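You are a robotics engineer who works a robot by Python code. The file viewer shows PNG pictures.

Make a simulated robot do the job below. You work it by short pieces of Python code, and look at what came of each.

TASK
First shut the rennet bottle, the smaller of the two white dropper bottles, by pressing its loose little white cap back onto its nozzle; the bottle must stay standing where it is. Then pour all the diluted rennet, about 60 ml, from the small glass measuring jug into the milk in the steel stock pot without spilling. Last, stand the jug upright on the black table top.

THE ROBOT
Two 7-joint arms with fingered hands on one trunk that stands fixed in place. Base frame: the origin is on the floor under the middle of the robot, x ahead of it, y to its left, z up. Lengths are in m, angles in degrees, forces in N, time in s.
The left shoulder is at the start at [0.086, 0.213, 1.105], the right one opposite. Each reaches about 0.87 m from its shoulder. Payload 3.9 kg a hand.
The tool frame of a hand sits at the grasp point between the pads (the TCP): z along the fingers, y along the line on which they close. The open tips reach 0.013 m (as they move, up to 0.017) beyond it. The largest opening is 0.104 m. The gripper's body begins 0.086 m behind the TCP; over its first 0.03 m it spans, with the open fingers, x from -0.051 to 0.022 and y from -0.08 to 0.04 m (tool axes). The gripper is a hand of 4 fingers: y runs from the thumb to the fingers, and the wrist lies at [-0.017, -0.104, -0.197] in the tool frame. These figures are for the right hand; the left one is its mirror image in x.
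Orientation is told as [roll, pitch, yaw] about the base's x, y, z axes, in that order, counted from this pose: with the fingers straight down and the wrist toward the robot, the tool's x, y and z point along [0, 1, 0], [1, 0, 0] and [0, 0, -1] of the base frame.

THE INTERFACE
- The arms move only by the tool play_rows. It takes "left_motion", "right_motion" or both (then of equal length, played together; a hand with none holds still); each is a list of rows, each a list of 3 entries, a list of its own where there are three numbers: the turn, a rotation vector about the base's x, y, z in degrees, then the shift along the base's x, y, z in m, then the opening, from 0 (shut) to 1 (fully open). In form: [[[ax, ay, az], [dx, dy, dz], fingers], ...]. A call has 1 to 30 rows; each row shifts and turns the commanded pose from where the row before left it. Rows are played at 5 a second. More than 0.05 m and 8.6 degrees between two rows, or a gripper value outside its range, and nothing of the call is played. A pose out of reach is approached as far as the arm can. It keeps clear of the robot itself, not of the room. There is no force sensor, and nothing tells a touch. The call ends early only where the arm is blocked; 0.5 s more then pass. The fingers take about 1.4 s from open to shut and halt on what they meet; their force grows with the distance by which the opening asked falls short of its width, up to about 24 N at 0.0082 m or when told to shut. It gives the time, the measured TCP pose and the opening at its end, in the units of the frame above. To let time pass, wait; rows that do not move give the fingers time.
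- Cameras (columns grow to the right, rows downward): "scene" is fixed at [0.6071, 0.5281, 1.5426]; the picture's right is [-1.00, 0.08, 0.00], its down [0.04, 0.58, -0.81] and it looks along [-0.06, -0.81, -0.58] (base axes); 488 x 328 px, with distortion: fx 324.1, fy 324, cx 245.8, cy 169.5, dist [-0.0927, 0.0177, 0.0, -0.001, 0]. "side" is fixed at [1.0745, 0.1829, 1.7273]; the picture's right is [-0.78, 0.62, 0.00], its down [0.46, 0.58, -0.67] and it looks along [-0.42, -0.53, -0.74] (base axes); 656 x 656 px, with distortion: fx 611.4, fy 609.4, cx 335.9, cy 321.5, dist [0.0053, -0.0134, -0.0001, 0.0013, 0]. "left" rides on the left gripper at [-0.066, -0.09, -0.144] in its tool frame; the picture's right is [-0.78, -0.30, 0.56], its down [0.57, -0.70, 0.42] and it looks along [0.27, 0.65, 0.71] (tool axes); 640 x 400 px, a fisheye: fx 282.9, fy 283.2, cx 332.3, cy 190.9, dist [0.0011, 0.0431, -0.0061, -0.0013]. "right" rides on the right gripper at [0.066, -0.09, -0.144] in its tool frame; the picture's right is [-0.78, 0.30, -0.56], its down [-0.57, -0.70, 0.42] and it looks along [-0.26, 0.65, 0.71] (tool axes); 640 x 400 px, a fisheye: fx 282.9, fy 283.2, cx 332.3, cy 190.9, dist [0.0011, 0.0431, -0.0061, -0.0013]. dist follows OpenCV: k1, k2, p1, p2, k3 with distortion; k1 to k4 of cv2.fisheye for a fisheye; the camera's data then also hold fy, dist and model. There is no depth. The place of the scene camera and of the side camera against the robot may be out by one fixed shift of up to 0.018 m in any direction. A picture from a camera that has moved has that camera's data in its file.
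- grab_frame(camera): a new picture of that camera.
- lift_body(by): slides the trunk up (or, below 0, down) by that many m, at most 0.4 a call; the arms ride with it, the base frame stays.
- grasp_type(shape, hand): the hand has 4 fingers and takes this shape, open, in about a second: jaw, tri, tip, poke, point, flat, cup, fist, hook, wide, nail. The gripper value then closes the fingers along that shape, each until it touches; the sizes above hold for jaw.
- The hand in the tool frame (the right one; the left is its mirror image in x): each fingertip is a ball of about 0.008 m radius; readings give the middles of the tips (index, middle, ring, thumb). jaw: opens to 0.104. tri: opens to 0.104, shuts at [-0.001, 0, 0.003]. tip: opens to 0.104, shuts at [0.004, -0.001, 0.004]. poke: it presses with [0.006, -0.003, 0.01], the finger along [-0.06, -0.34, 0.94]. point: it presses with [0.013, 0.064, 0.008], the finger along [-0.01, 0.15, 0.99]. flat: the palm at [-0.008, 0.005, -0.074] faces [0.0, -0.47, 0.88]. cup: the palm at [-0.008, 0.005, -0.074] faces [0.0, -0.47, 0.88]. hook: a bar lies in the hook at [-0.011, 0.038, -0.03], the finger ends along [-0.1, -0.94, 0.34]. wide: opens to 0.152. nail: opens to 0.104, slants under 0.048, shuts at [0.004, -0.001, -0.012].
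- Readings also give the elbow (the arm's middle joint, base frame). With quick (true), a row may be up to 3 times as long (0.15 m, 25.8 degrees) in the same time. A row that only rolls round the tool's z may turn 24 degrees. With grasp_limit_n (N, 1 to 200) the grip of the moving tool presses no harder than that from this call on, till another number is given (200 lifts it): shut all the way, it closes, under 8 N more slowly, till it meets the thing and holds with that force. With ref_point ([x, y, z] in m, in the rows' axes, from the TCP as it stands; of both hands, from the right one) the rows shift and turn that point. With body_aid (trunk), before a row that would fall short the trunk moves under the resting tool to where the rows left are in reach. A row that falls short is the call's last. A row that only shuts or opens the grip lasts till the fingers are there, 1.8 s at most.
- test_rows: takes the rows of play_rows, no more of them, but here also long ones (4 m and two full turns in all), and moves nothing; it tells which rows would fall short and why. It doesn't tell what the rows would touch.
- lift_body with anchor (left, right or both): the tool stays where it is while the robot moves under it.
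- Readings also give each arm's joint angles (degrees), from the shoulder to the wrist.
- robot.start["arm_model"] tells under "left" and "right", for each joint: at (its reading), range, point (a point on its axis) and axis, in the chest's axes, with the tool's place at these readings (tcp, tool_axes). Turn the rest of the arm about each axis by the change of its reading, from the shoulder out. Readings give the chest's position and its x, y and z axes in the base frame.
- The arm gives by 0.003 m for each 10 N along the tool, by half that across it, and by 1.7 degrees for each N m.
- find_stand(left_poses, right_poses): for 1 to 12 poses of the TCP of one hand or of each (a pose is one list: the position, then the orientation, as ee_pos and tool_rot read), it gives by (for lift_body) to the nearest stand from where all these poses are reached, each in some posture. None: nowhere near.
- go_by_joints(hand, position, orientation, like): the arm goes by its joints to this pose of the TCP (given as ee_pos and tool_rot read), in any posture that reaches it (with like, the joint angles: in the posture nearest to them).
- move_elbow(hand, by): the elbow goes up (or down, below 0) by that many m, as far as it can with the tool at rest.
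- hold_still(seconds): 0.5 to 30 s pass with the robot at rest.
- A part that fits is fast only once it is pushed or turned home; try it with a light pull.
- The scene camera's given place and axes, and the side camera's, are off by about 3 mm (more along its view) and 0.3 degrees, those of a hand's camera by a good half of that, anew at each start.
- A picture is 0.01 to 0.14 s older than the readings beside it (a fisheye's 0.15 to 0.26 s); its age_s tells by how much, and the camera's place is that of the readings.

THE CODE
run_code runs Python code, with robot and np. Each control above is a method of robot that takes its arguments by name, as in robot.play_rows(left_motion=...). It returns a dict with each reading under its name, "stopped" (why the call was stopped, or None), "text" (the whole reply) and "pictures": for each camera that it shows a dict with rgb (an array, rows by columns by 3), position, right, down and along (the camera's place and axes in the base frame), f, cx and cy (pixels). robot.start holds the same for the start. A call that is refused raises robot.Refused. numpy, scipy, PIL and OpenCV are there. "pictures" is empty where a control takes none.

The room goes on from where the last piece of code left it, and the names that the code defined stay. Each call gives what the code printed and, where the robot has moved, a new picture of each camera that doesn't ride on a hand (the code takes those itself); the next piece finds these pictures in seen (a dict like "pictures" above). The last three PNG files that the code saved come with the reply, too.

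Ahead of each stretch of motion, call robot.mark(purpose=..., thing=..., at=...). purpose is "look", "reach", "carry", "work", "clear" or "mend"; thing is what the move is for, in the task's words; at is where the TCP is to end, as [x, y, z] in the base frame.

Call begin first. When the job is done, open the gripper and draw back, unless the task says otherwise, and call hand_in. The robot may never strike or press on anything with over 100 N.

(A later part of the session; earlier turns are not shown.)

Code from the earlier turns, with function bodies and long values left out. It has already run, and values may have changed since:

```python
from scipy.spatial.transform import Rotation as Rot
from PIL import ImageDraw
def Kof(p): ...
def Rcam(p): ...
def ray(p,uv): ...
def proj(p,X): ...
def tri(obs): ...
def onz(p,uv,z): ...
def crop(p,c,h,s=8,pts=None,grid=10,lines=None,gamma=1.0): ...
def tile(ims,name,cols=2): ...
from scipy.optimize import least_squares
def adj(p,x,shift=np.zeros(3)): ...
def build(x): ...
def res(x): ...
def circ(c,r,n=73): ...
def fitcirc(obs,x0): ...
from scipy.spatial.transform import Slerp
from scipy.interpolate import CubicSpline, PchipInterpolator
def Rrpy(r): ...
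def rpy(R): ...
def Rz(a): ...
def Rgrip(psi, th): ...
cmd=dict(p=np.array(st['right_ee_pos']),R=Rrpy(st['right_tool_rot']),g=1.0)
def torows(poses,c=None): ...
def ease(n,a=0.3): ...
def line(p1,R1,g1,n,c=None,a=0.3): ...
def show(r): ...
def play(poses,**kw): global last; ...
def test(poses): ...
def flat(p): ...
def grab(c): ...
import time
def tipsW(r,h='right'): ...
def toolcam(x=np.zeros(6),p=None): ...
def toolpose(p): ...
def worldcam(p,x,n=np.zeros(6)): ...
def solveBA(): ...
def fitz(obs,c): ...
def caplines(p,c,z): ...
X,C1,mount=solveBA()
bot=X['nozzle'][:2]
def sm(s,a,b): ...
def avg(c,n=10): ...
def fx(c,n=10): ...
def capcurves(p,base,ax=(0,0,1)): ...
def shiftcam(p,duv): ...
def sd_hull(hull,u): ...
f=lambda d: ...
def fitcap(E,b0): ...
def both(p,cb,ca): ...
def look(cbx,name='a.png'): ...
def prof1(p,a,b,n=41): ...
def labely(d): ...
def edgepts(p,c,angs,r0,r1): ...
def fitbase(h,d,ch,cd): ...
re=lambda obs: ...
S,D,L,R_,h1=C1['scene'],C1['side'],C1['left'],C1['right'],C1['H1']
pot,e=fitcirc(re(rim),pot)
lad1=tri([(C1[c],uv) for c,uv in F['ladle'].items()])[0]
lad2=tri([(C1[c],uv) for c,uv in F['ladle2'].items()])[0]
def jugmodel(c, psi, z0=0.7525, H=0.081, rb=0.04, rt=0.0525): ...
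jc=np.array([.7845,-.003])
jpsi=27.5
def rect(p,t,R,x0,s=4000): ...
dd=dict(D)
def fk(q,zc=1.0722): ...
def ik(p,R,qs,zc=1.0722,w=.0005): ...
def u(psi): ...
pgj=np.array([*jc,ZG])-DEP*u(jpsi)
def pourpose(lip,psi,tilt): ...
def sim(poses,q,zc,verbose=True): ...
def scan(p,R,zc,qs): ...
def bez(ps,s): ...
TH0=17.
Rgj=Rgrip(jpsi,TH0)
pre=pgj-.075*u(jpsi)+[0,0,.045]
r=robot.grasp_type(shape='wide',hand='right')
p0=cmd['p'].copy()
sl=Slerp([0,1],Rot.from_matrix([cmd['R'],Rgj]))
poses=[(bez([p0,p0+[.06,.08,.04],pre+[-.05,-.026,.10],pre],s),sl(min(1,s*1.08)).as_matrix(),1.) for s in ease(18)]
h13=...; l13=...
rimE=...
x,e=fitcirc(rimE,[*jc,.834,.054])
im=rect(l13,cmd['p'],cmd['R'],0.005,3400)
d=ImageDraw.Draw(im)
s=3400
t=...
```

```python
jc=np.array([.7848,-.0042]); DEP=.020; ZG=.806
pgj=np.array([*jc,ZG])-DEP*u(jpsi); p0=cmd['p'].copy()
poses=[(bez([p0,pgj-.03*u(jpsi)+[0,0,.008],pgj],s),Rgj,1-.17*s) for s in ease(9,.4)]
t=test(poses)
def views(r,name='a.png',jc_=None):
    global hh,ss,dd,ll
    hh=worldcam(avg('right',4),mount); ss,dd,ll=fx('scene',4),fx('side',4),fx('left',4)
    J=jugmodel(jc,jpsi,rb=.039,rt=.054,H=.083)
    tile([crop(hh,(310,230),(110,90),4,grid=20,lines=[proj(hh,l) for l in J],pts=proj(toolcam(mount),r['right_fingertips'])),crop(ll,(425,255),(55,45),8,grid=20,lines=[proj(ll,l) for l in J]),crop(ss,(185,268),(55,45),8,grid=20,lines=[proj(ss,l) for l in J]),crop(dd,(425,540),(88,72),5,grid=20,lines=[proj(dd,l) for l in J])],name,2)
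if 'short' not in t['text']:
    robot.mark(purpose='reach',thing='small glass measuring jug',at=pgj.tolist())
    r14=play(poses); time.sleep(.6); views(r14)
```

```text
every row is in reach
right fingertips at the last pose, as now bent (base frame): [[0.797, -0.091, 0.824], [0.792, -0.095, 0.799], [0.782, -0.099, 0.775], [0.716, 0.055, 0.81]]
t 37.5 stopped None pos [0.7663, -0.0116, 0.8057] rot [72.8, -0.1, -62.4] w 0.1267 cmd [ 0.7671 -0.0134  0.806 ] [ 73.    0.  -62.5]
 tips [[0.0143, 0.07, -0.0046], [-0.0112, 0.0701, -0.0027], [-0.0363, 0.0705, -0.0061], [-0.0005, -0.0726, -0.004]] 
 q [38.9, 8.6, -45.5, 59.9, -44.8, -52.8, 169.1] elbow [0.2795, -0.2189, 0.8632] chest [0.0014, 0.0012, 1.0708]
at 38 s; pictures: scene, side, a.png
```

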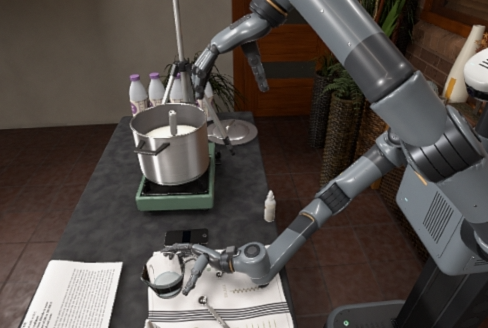

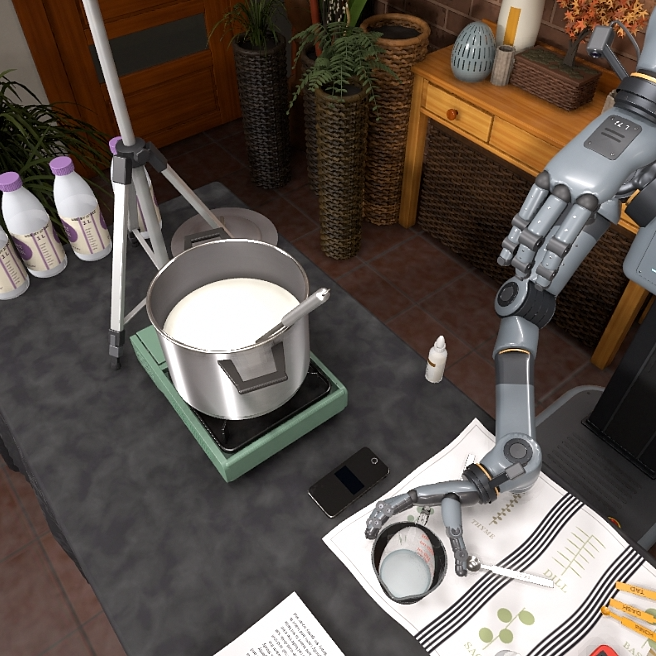

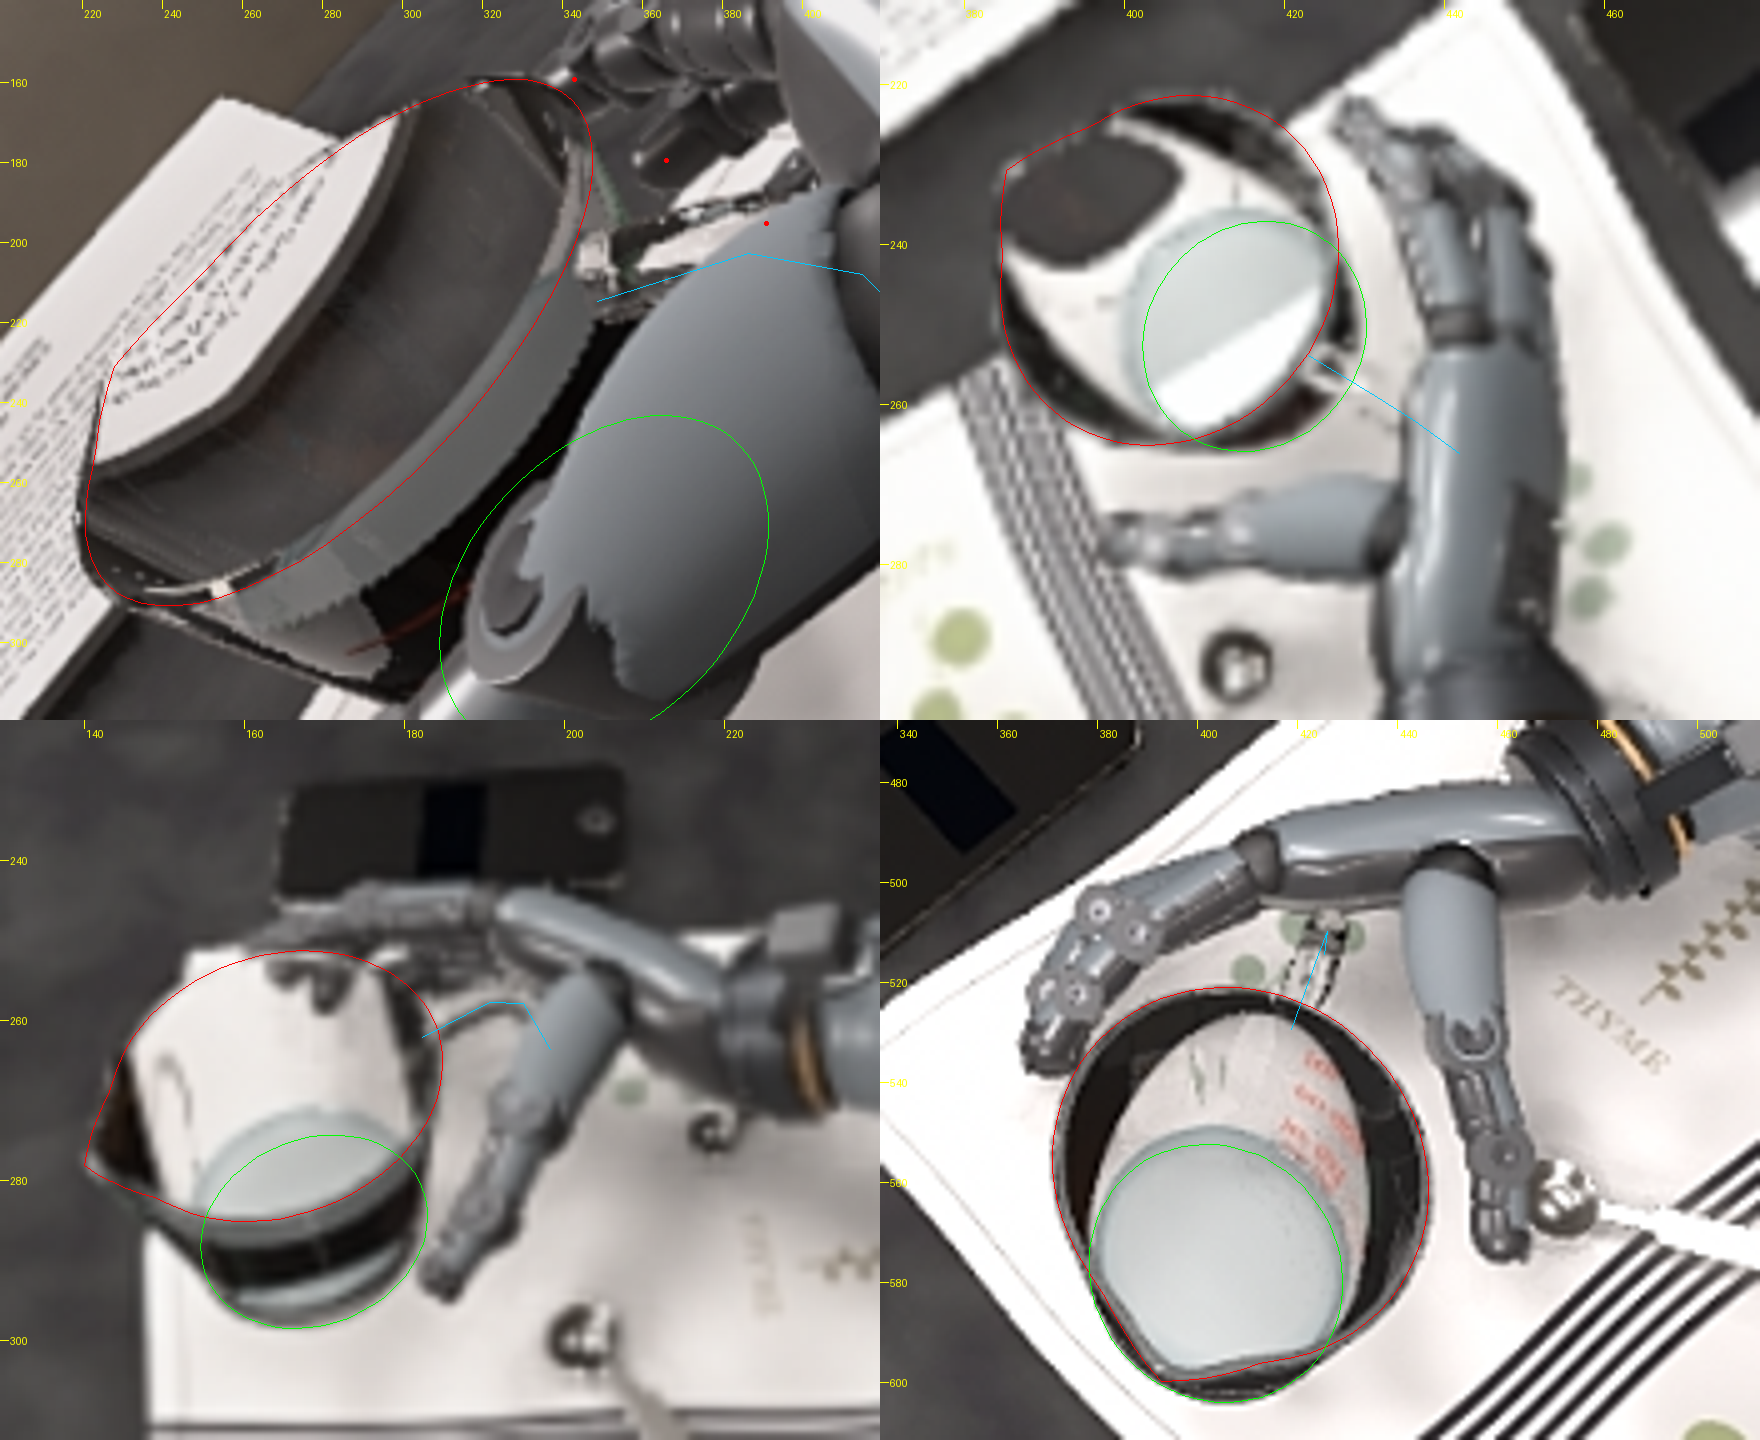

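```python
pgj=pgj+.002*u(jpsi)
robot.mark(purpose='reach',thing='small glass measuring jug',at=pgj.tolist())
r15=play([(pgj,Rgj,.76),(pgj,Rgj,0.),(pgj,Rgj,0.)],grasp_limit_n=18); time.sleep(.8); views(r15)
h15=hh
```

```text
t 39.8 stopped None pos [0.7688, -0.0116, 0.8058] rot [72.9, 0.1, -62.3] w 0.0888 cmd [ 0.7688 -0.0125  0.806 ] [ 73.    0.  -62.5]
 tips [[0.0113, 0.0564, 0.0042], [-0.0113, 0.0481, 0.0044], [-0.0335, 0.0466, -0.0001], [-0.0011, -0.0504, 0.0033]] 
 q [39.3, 8.3, -45.4, 59.2, -44.7, -52.6, 169.3] elbow [0.2778, -0.2205, 0.8634] chest [0.0012, 0.0012, 1.0708]
at 40 s; pictures: scene, side, a.png
```

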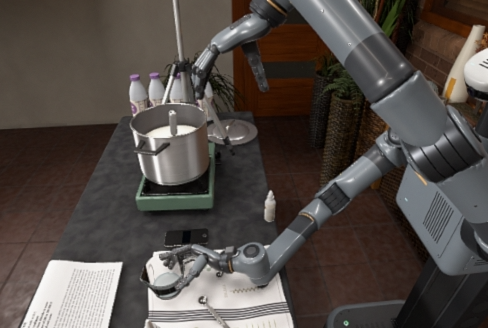

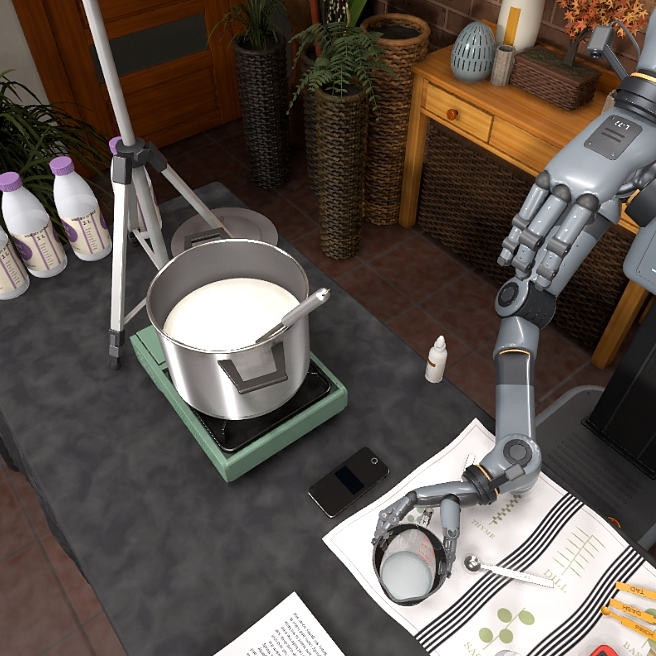

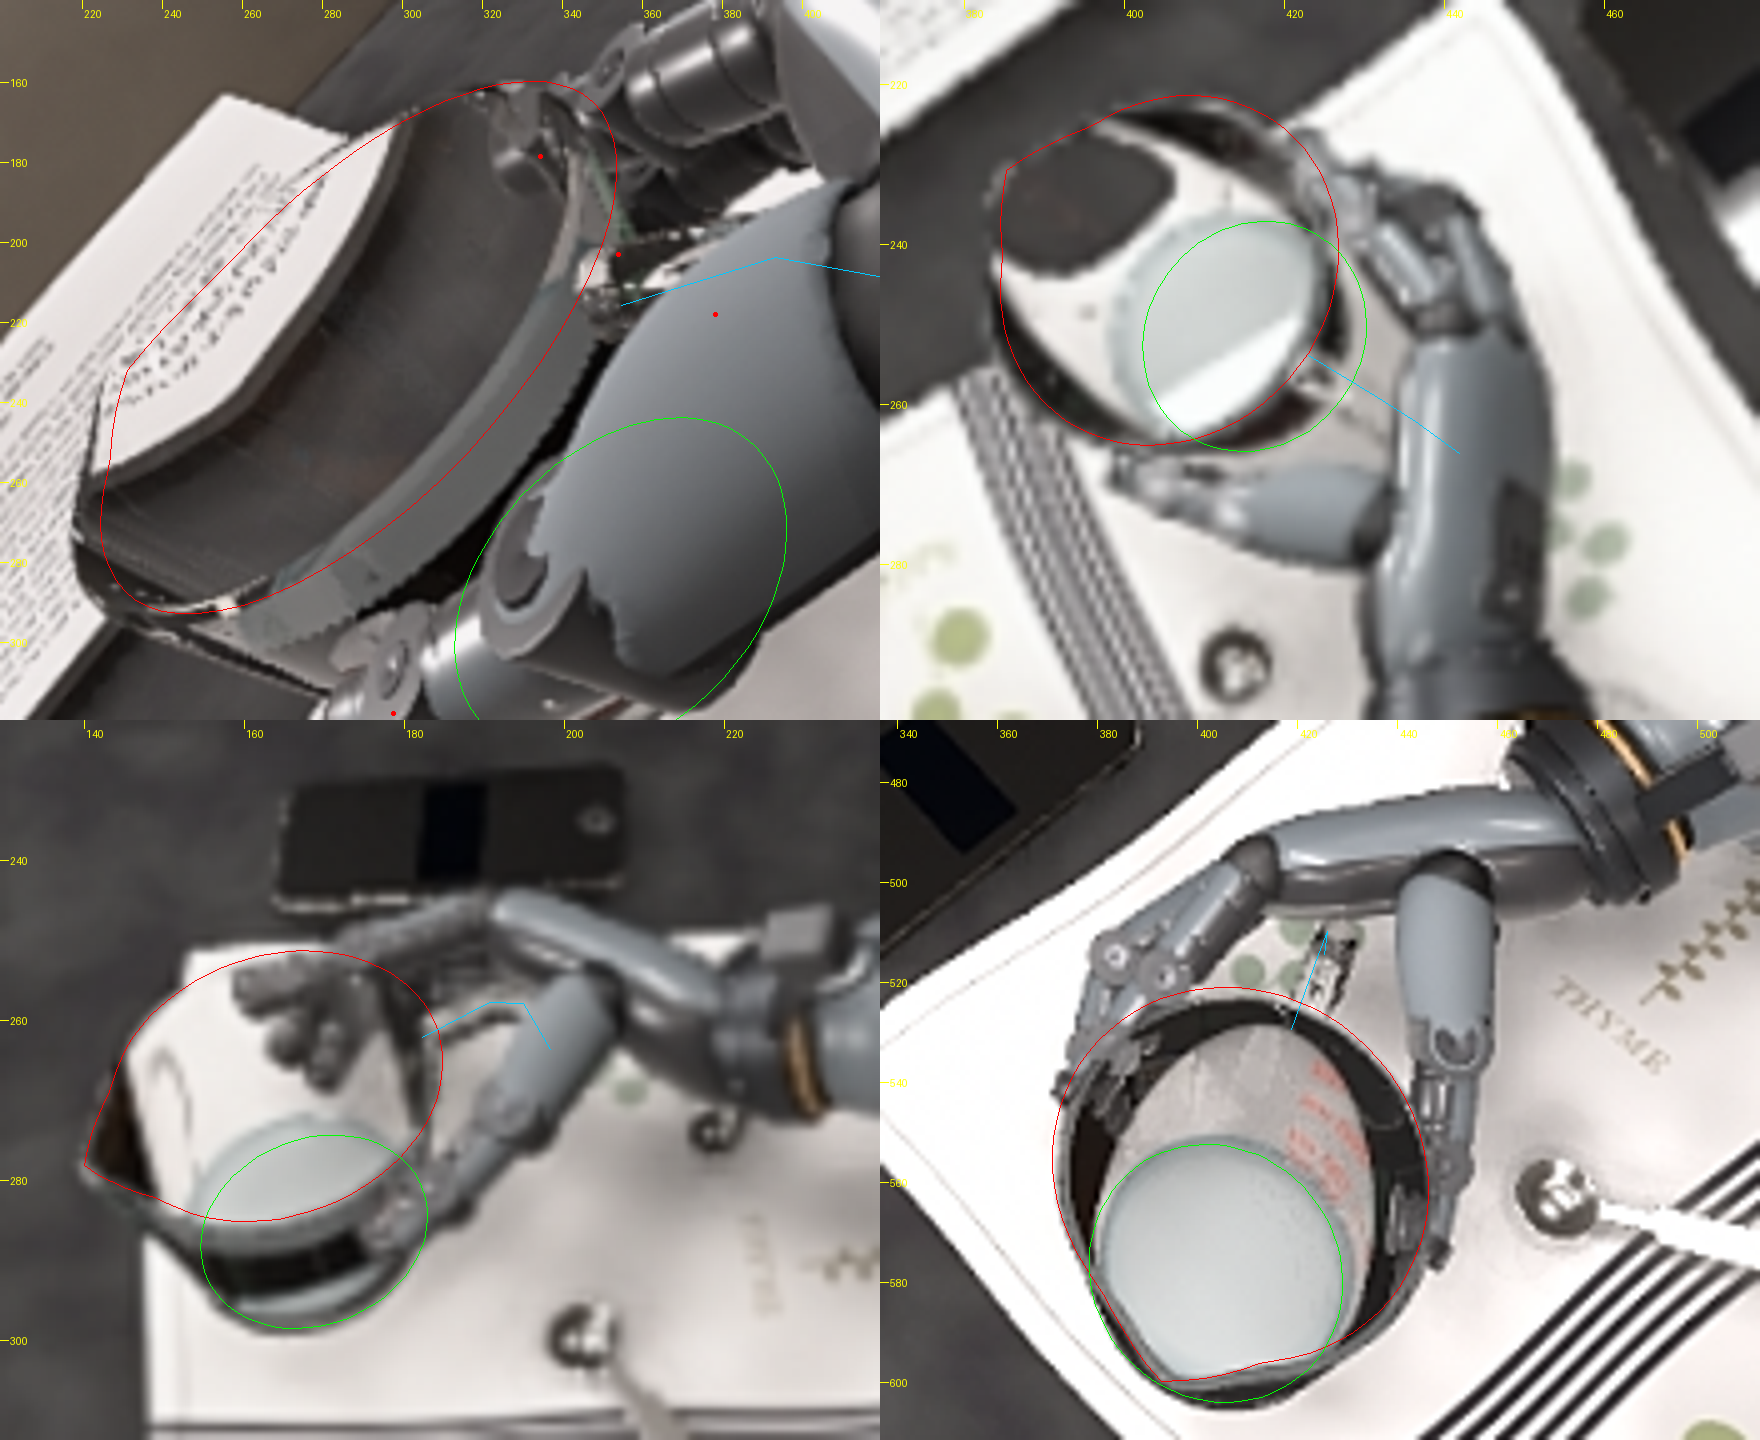

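```python
p1=cmd['p']+[0,0,.015]
robot.mark(purpose='carry',thing='small glass measuring jug',at=p1.tolist())
r16=play(line(p1,Rgj,0,4)); time.sleep(.3)
ha=worldcam(grab('right'),mount); time.sleep(1.6)
hb=worldcam(avg('right',3),mount)
rimT=lambda t,R,J:[(l-t)@R for l in J]
JT=[(l-toolpose(h15)[0])@toolpose(h15)[1] for l in jugmodel(jc+[.001,.003],jpsi,rb=.039,rt=.054,H=.083)]
ln=[proj(toolcam(mount),JT[0])]
dd=fx('side',3)
tile([crop(h,(300,235),(100,90),4,grid=20,lines=ln) for h in(h15,ha,hb)]+[crop(dd,(425,540),(80,72),5,grid=20)],'a.png',2)
```

```text
t 41.7 stopped None pos [0.7686, -0.012, 0.8214] rot [72.8, 0.0, -62.3] w 0.0874 cmd [ 0.7688 -0.0125  0.821 ] [ 73.    0.  -62.5]
 tips [[0.0113, 0.0564, 0.0042], [-0.0113, 0.0481, 0.0044], [-0.034, 0.0454, 0.0], [-0.0005, -0.0493, 0.003]] 
 q [39.2, 8.6, -44.3, 62.0, -43.4, -53.7, 166.1] elbow [0.2796, -0.2232, 0.8606] chest [0.0019, 0.0011, 1.0708]
at 42 s; pictures: scene, side, a.png
```

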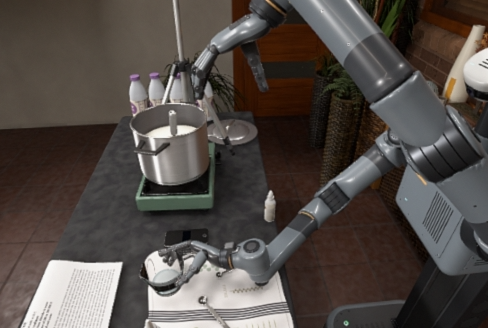

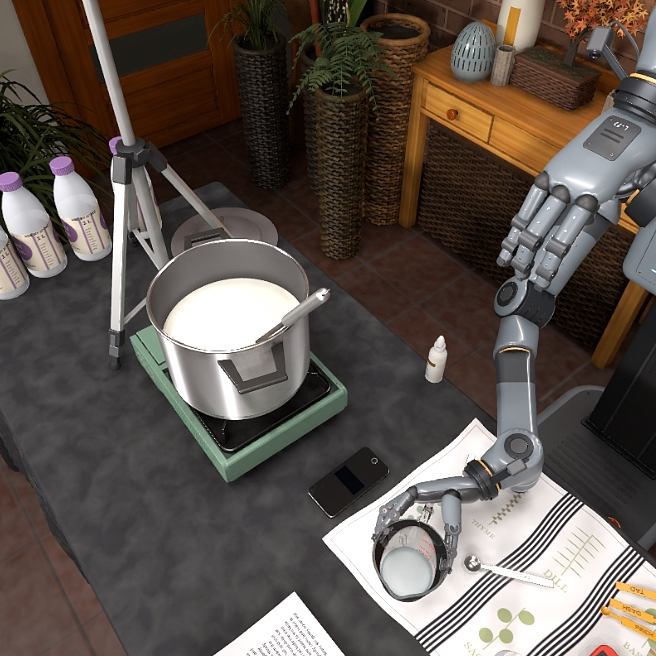

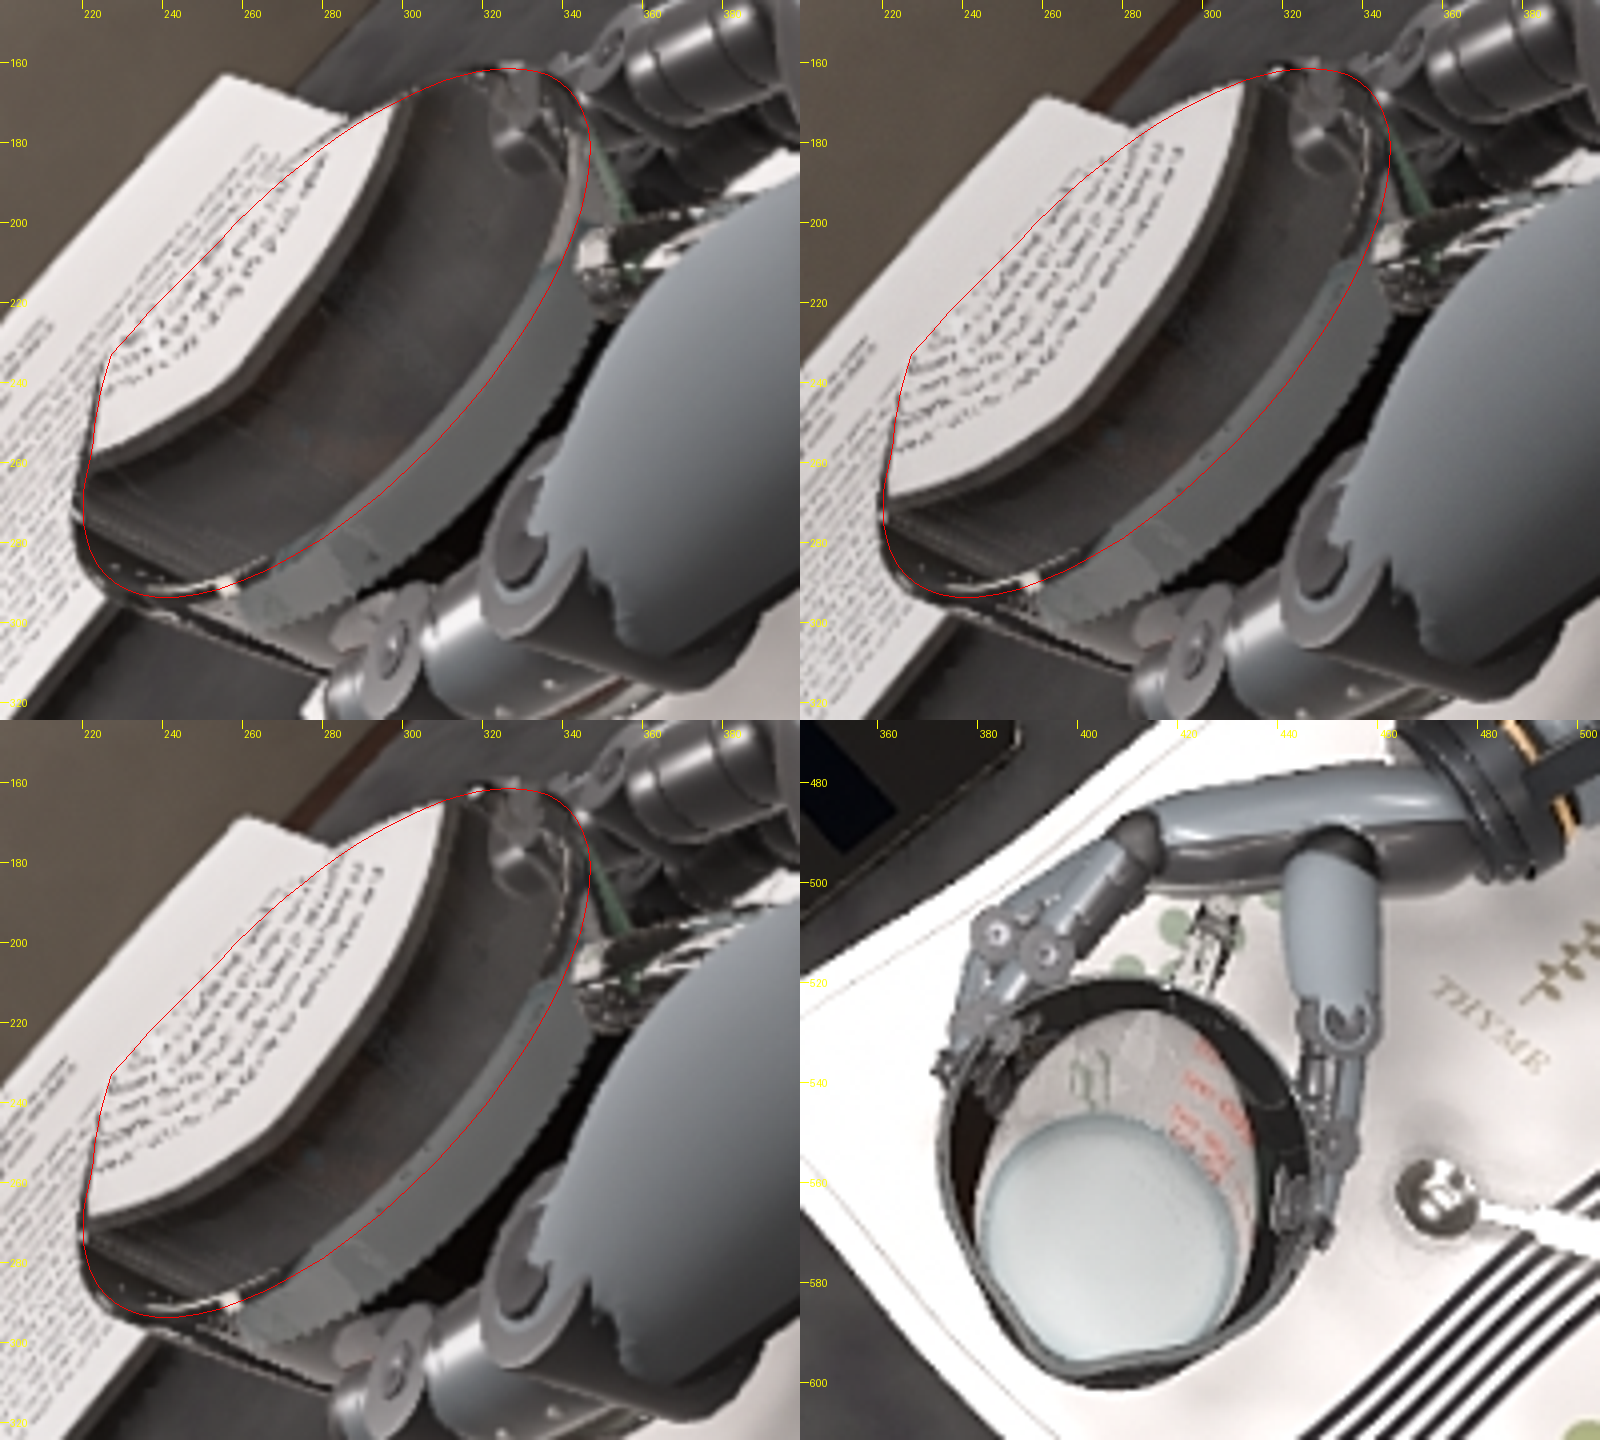

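```python
for uv in[(572,145),(585,95),(560,120),(520,172),(635,136)]:
    d_=ray(R_,uv);t_=(np.array([.775,-.747])-R_['position'][:2])@d_[:2]/(d_[:2]@d_[:2]);print(uv,R_['position']+t_*d_)
pg0=np.array([.7688,-.0125,.806]); jc2=jc+[.001,.003]
JT=[(l-pg0)@Rgj for l in jugmodel(jc2,jpsi,rb=.039,rt=.054,H=.083)]
lipT=JT[0][0]; print('lip',lipT)
jugpts=np.concatenate([JT[0][::3]*a+JT[1][::3]*(1-a) for a in np.linspace(0,1,5)]+[JT[2]])
hp=[]
for x in(-.051,-.015,.025):
    for y,z in[(.065,.012),(.075,-.03),(.06,-.06),(.04,-.09),(0,-.12),(0,-.075),(-.06,-.11),(-.04,-.145)]: hp.append((x,y,z))
for y,z in[(-.06,.012),(-.062,-.03),(-.055,-.06)]: hp+=[(.012,y,z),(-.012,y,z)]
for v in np.r_[np.eye(3),-np.eye(3)]: hp+=[np.array([.066,-.095,-.15])+.03*v,np.array([-.017,-.104,-.197])+.06*v]
body=np.r_[jugpts,np.array(hp)]
def seg(Pt,a,b):
    t=np.clip((Pt-a)@(b-a)/((b-a)@(b-a)),0,1);return np.linalg.norm(Pt-a-np.outer(t,b-a),axis=1)
lv=(lad1-lad2)/np.linalg.norm(lad1-lad2)
def clear(p,R):
    W=p+body@R.T; rr=np.linalg.norm(W[:,:2]-pot[:2],axis=1)
    dp=np.hypot(rr-pot[3],np.clip(W[:,2]-pot[2],0,None)).min()-.003
    dl=seg(W,lad2-.13*lv,lad1+.015*lv).min()-.012
    db=seg(W,np.array([*bot,.75]),np.array([*bot,.86])).min()-.018
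    dbu=np.linalg.norm(np.clip(np.maximum([.64,-.65,.7]-W,W-[.92,-.29,.84]),0,None),axis=1).min()
    dt=seg(W,np.array([.775,-.747,1.13]),np.array([.578,-.67,.75])).min()-.012
    return np.round([dp,dl,db,dbu,dt],3)
# volume held against tilt
g=np.mgrid[-.06:.07:.001,-.06:.06:.001,.006:.083:.001].reshape(3,-1).T
ins=g[np.hypot(g[:,0],g[:,1])<.0355+(.050-.0355)*g[:,2]/.083]
for t_ in(45,50,55,60,65,70,75,80): 
    a=np.radians(t_);hh_=ins[:,2]*np.cos(a)-ins[:,0]*np.sin(a);print(t_,[(hh_<.083*np.cos(a)-x*np.sin(a)).sum()/1000 for x in(.05,.06)])
LIP=np.array([.765,-.445])
TT=[0,20,40,55,70,85,100,112]
fpsi=PchipInterpolator(TT,[48,51,54,57,62,69,76,80]); fz=PchipInterpolator(TT,[1.175,1.155,1.125,1.102,1.086,1.078,1.078,1.08]); fb=PchipInterpolator(TT,[.06,.03,.008,0,0,0,0,0])
def pp(t): return pourpose([*(LIP-fb(t)*u(50)[:2]),fz(t)],float(fpsi(t)),t)
pS=pp(0)[0]; p0=cmd['p']+[0,0,.15]
def carry(s,p0=p0): return (bez([p0,p0+[-.10,-.05,.10],[.52,-.20,1.15],[.53,-.42,1.15],pS],s),Rgrip(jpsi+(48-jpsi)*s,TH0),0.)
allp=[carry(s) for s in np.linspace(0,1,9)]+[pp(t) for t in(10,20,30,40,50,60,70,80,90,100,112)]
o=sim(allp,np.array(r16['right_joint angles']),1.0722+.15,False)
for a,b in zip(allp,o): print(np.round(a[0],3),clear(a[0],a[1]),np.round(b[0]).astype(int),round(b[1],4))
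```

```text
(572, 145) [ 0.76   -0.7639  1.4141]
(585, 95) [ 0.7986 -0.7138  1.4815]
(560, 120) [ 0.7913 -0.7252  1.4175]
(520, 172) [ 0.7625 -0.7612  1.2994]
(635, 136) [ 0.7293 -0.7917  1.5227]
lip [ 0.0531 -0.0022  0.0729]
45 [np.float64(153.348), np.float64(104.826)]
50 [np.float64(115.774), np.float64(69.341)]
55 [np.float64(85.116), np.float64(43.016)]
60 [np.float64(58.88), np.float64(22.742)]
65 [np.float64(37.257), np.float64(8.713)]
70 [np.float64(20.11), np.float64(1.158)]
75 [np.float64(7.102), np.float64(0.0)]
80 [np.float64(0.011), np.float64(0.0)]
[ 0.769 -0.013  0.971] [0.206 0.202 0.246 0.211 0.594] [ 39   9 -44  61 -44 -53 167] 0.0
[ 0.716 -0.046  1.019] [0.182 0.154 0.223 0.21  0.562] [ 30  17 -42  87 -37 -59 154] 0.0
[ 0.663 -0.094  1.06 ] [0.153 0.108 0.205 0.21  0.521] [ 21  27 -38 108 -30 -62 145] 0.0
[ 0.617 -0.157  1.094] [0.125 0.09  0.207 0.216 0.469] [ 12  38 -30 124 -20 -60 139] 0.0
[ 0.585 -0.231  1.119] [0.1   0.084 0.208 0.227 0.411] [  0  49 -15 133  -7 -52 134] 0.0
[ 0.571 -0.313  1.135] [0.074 0.1   0.219 0.242 0.344] [-13  58   3 133  11 -39 129] 0.0
[ 0.58  -0.398  1.144] [0.055 0.126 0.25  0.251 0.269] [-23  71  15 123  29 -22 124] 0.0
[ 0.613 -0.481  1.147] [0.039 0.152 0.303 0.253 0.187] [-25  91   9 103  40   1 128] 0.0
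[ 0.671 -0.556  1.146] [0.036 0.174 0.373 0.252 0.101] [ 14  65  13  79  93 -40  46] 0.0001
[ 0.681 -0.548  1.152] [0.033 0.171 0.375 0.249 0.106] [ 20  69   6  78  88 -45  49] 0.0
[ 0.691 -0.539  1.156] [0.031 0.167 0.377 0.246 0.113] [ 28  72  -2  76  83 -51  50] 0.0
[ 0.701 -0.53   1.158] [0.028 0.15  0.378 0.242 0.12 ] [ 37  72 -10  73  77 -57  49] 0.0
[ 0.712 -0.521  1.157] [0.024 0.135 0.379 0.238 0.128] [ 47  70 -17  70  71 -64  47] 0.0
[ 0.723 -0.511  1.155] [0.022 0.122 0.382 0.236 0.138] [ 55  67 -25  65  65 -69  44] 0.0
[ 0.731 -0.504  1.155] [0.022 0.113 0.385 0.237 0.149] [ 63  64 -32  60  60 -73  39] 0.0
[ 0.74  -0.496  1.156] [0.027 0.108 0.382 0.242 0.163] [ 70  60 -38  54  55 -76  33] 0.0
[ 0.75  -0.486  1.158] [0.035 0.104 0.379 0.239 0.177] [ 75  55 -45  49  51 -76  26] 0.0
[ 0.758 -0.474  1.163] [0.05  0.103 0.378 0.238 0.196] [ 78  52 -50  47  47 -77  21] 0.0
[ 0.764 -0.459  1.167] [0.064 0.094 0.378 0.238 0.206] [ 79  50 -54  49  43 -77  18] 0.0
[ 0.768 -0.441  1.17 ] [0.075 0.06  0.376 0.24  0.219] [ 79  49 -60  53  36 -79  17] 0.0
at 42 s; pictures: none, as the robot has not moved
```

```python
robot.mark(purpose='carry',thing='small glass measuring jug',at=(cmd['p']+[0,0,.15]).tolist())
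r17=robot.lift_body(by=0.15); cmd['p']=cmd['p']+[0,0,.15]; show(r17)
time.sleep(.4)
pE=pp(38)[0]; p0=cmd['p'].copy()
def carry(s): return (bez([p0,p0+[-.10,-.05,.10],[.52,-.22,1.15],[.56,-.45,1.19],pE],s),Rgrip(jpsi+(float(fpsi(38))-jpsi)*s,TH0+38*sm(s,.4,1.0)),0.)
allp=[carry(s) for s in np.linspace(0.1,1,10)]+[pp(t) for t in(45,55,65,75,85,95,106)]
o=sim(allp,np.array(r17['right_joint angles']),r17['chest position'][2],False)
for a,b in zip(allp,o): print(np.round(a[0],3),clear(a[0],a[1]),np.round(b[0]).astype(int),round(b[1],4))
t=test(allp)
hb=worldcam(avg('right',3),mount)
tile([crop(hb,(300,235),(100,90),4,grid=20,lines=ln)],'a.png',1)
```

```text
t 44.1 stopped None pos [0.7694, -0.0126, 0.969] rot [72.6, 0.0, -62.4] w 0.0875 cmd [ 0.7688 -0.0125  0.971 ] [ 73.    0.  -62.5]
 tips [[0.0113, 0.0564, 0.0042], [-0.0113, 0.0481, 0.0044], [-0.034, 0.0454, 0.0], [0.0014, -0.0504, 0.003]] 
 q [39.2, 8.5, -44.3, 61.8, -43.4, -53.7, 166.2] elbow [0.2762, -0.221, 1.0121] chest [0.0016, 0.0004, 1.2216]
[ 0.727 -0.039  1.01 ] [0.186 0.161 0.224 0.209 0.568] [ 31  16 -42  83 -38 -57 155] 0.0
[ 0.684 -0.077  1.045] [0.16  0.12  0.21  0.208 0.534] [ 25  24 -40 101 -32 -60 147] 0.0
[ 0.646 -0.125  1.078] [0.133 0.09  0.204 0.213 0.495] [ 18  34 -35 116 -23 -60 141] 0.0
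[ 0.615 -0.182  1.106] [0.107 0.076 0.214 0.22  0.449] [ 10  44 -25 127 -13 -56 137] 0.0
[ 0.595 -0.244  1.13 ] [0.086 0.071 0.22  0.237 0.399] [  1  55 -12 133   4 -51 131] 0.0
[ 0.588 -0.309  1.148] [0.071 0.081 0.233 0.246 0.347] [ -6  67   4 132  28 -48 119] 0.0
[ 0.595 -0.374  1.161] [0.06  0.094 0.256 0.252 0.292] [ -7  76  14 124  51 -48 101] 0.0
[ 0.618 -0.434  1.167] [0.045 0.111 0.291 0.252 0.236] [  2  83  10 111  68 -52  83] 0.0
[ 0.657 -0.485  1.166] [0.034 0.125 0.335 0.248 0.179] [ 24  80  -4  93  72 -59  65] 0.0
[ 0.71  -0.522  1.157] [0.025 0.138 0.379 0.239 0.127] [ 45  70 -15  70  71 -63  48] 0.0001
[ 0.717 -0.516  1.157] [0.023 0.128 0.38  0.237 0.133] [ 51  68 -20  67  67 -67  45] 0.0
[ 0.727 -0.507  1.155] [0.022 0.117 0.384 0.236 0.144] [ 59  65 -28  62  61 -72  41] 0.0
[ 0.736 -0.501  1.155] [0.024 0.11  0.384 0.239 0.157] [ 66  61 -34  57  57 -75  36] 0.0
[ 0.745 -0.491  1.157] [0.031 0.105 0.381 0.242 0.169] [ 72  57 -41  51  52 -76  29] 0.0
[ 0.754 -0.48   1.16 ] [0.042 0.103 0.379 0.238 0.186] [ 77  53 -47  47  49 -77  23] 0.0
[ 0.761 -0.467  1.166] [0.057 0.103 0.378 0.238 0.201] [ 79  51 -52  47  44 -77  19] 0.0
[ 0.766 -0.45   1.169] [0.072 0.076 0.377 0.239 0.212] [ 79  49 -56  50  39 -78  17] 0.0
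every row is in reach
right fingertips at the last pose, as now bent (base frame): [[0.822, -0.453, 1.159], [0.81, -0.471, 1.171], [0.805, -0.487, 1.187], [0.716, -0.44, 1.165]]
at 44 s; pictures: scene, side, a.png
```

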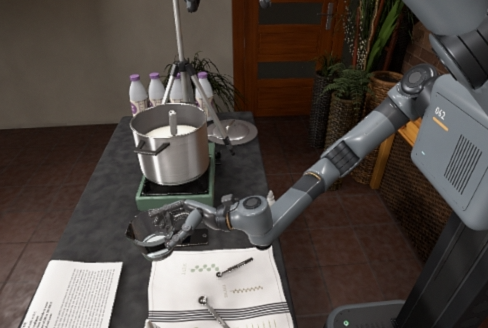

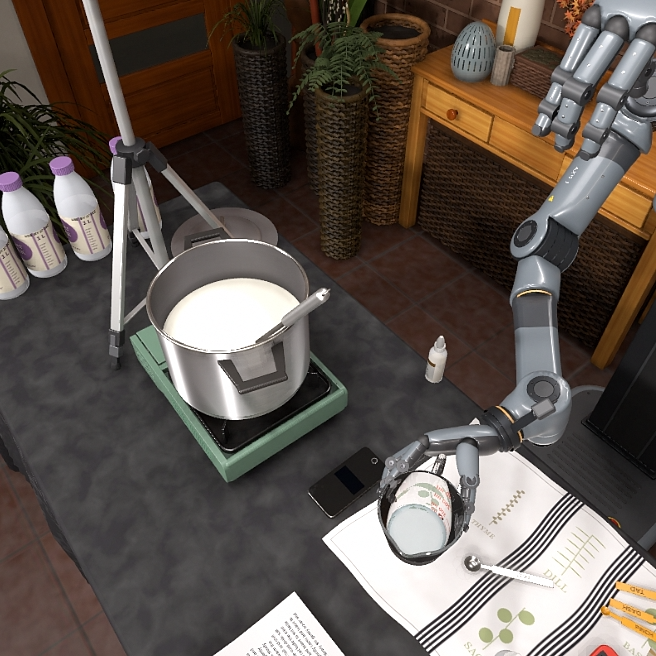

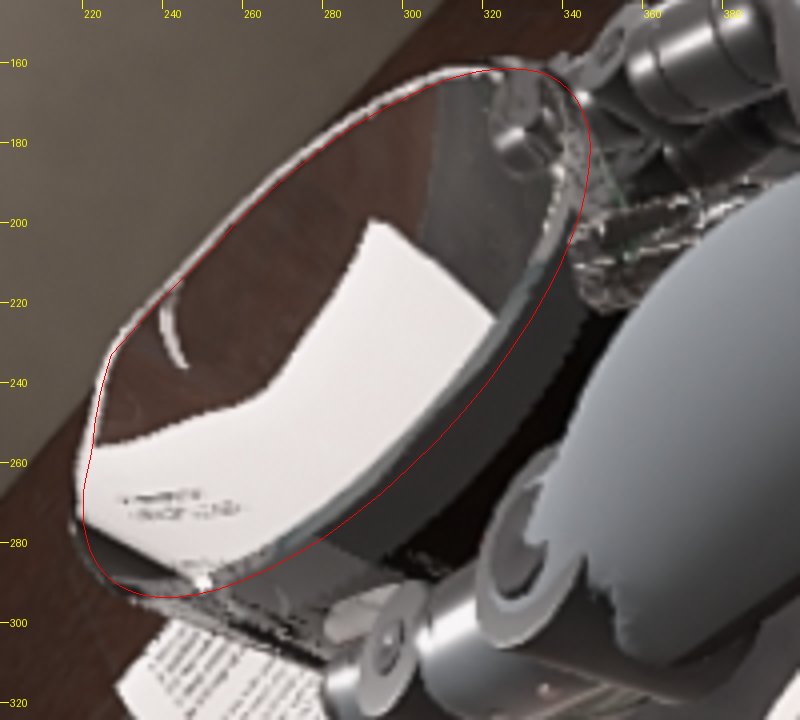

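```python
poses=[carry(s) for s in ease(26,.3)]
rw=torows(poses);print(max(np.linalg.norm(r[1]) for r in rw),max(np.linalg.norm(r[0]) for r in rw))
t=test(poses)
def pv(name='a.png',n=3):
    global hh,ss,dd
    hh=worldcam(avg('right',n),mount); ss,dd=fx('scene',n),fx('side',n)
    Jw=[cmd['p']+l@cmd['R'].T for l in JT]; lipw=Jw[0][0]; drop=np.array([lipw,[lipw[0],lipw[1],.957]])
    tile([crop(hh,(290,220),(130,110),3,grid=20,lines=ln+[proj(hh,drop)]),crop(dd,(255,260),(130,110),3,grid=20,lines=[proj(dd,Jw[0]),proj(dd,drop)]),crop(ss,(185,95),(65,55),6,grid=20,lines=[proj(ss,Jw[0]),proj(ss,drop)])],name,2)
if 'short' not in t['text']:
    robot.mark(purpose='carry',thing='small glass measuring jug',at=pE.tolist())
    r18=play(poses); time.sleep(.3); pv()
```

```text
0.03462896561474462 4.809921228989864
every row is in reach
right fingertips at the last pose, as now bent (base frame): [[0.762, -0.545, 1.161], [0.744, -0.556, 1.148], [0.73, -0.572, 1.138], [0.671, -0.49, 1.155]]
t 49.8 stopped None pos [0.7097, -0.5215, 1.1565] rot [35.0, 0.1, -36.5] w 0.0866 cmd [ 0.71   -0.5224  1.1573] [ 35.       0.     -36.3366]
 tips [[0.0119, 0.0546, 0.0041], [-0.0112, 0.0471, 0.0055], [-0.034, 0.0454, 0.0], [0.0001, -0.0486, 0.0041]] 
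 q [46.6, 75.3, -23.4, 71.4, 77.4, -58.6, 49.7] elbow [0.2264, -0.4759, 1.2115] chest [0.0006, -0.0009, 1.2212]
at 50 s; pictures: scene, side, a.png
```

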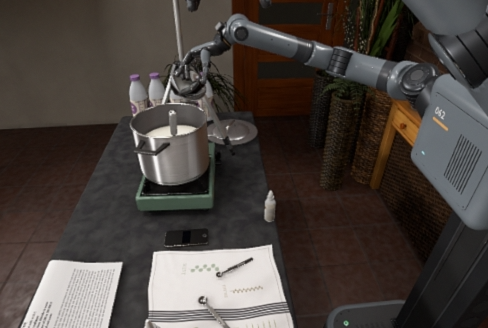

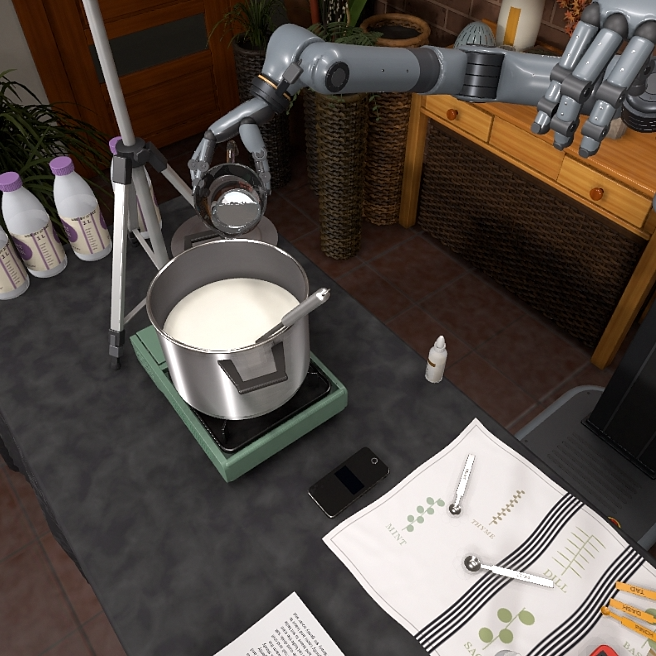

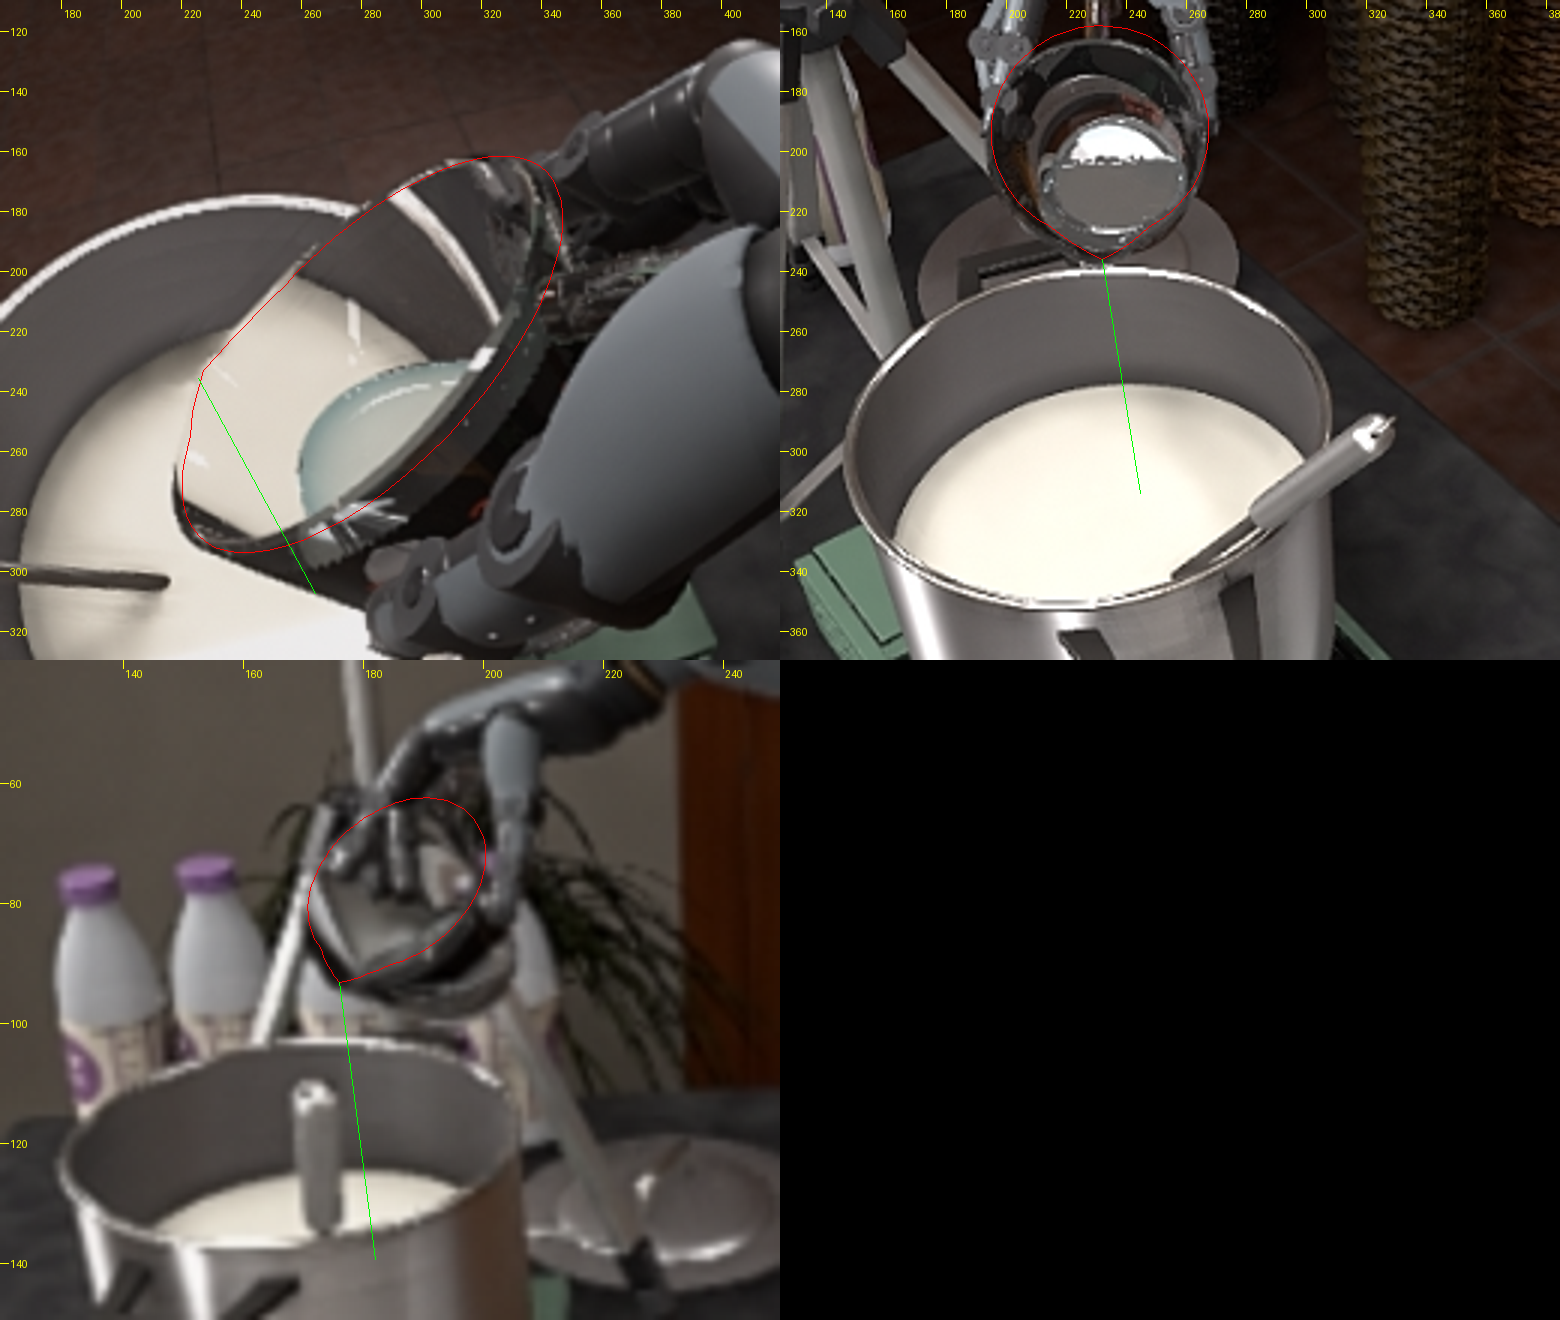

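```python
ims=[]
for h in(h15,ha,hb,hh):
    ims+=[crop(h,(235,275),25,9,grid=5,lines=ln),crop(h,(345,195),37,6,grid=10,lines=ln,gamma=.7),crop(h,(295,305),25,9,grid=5,gamma=.7)]
tile(ims,'a.png',3)
```

```text
at 50 s; pictures: a.png
```

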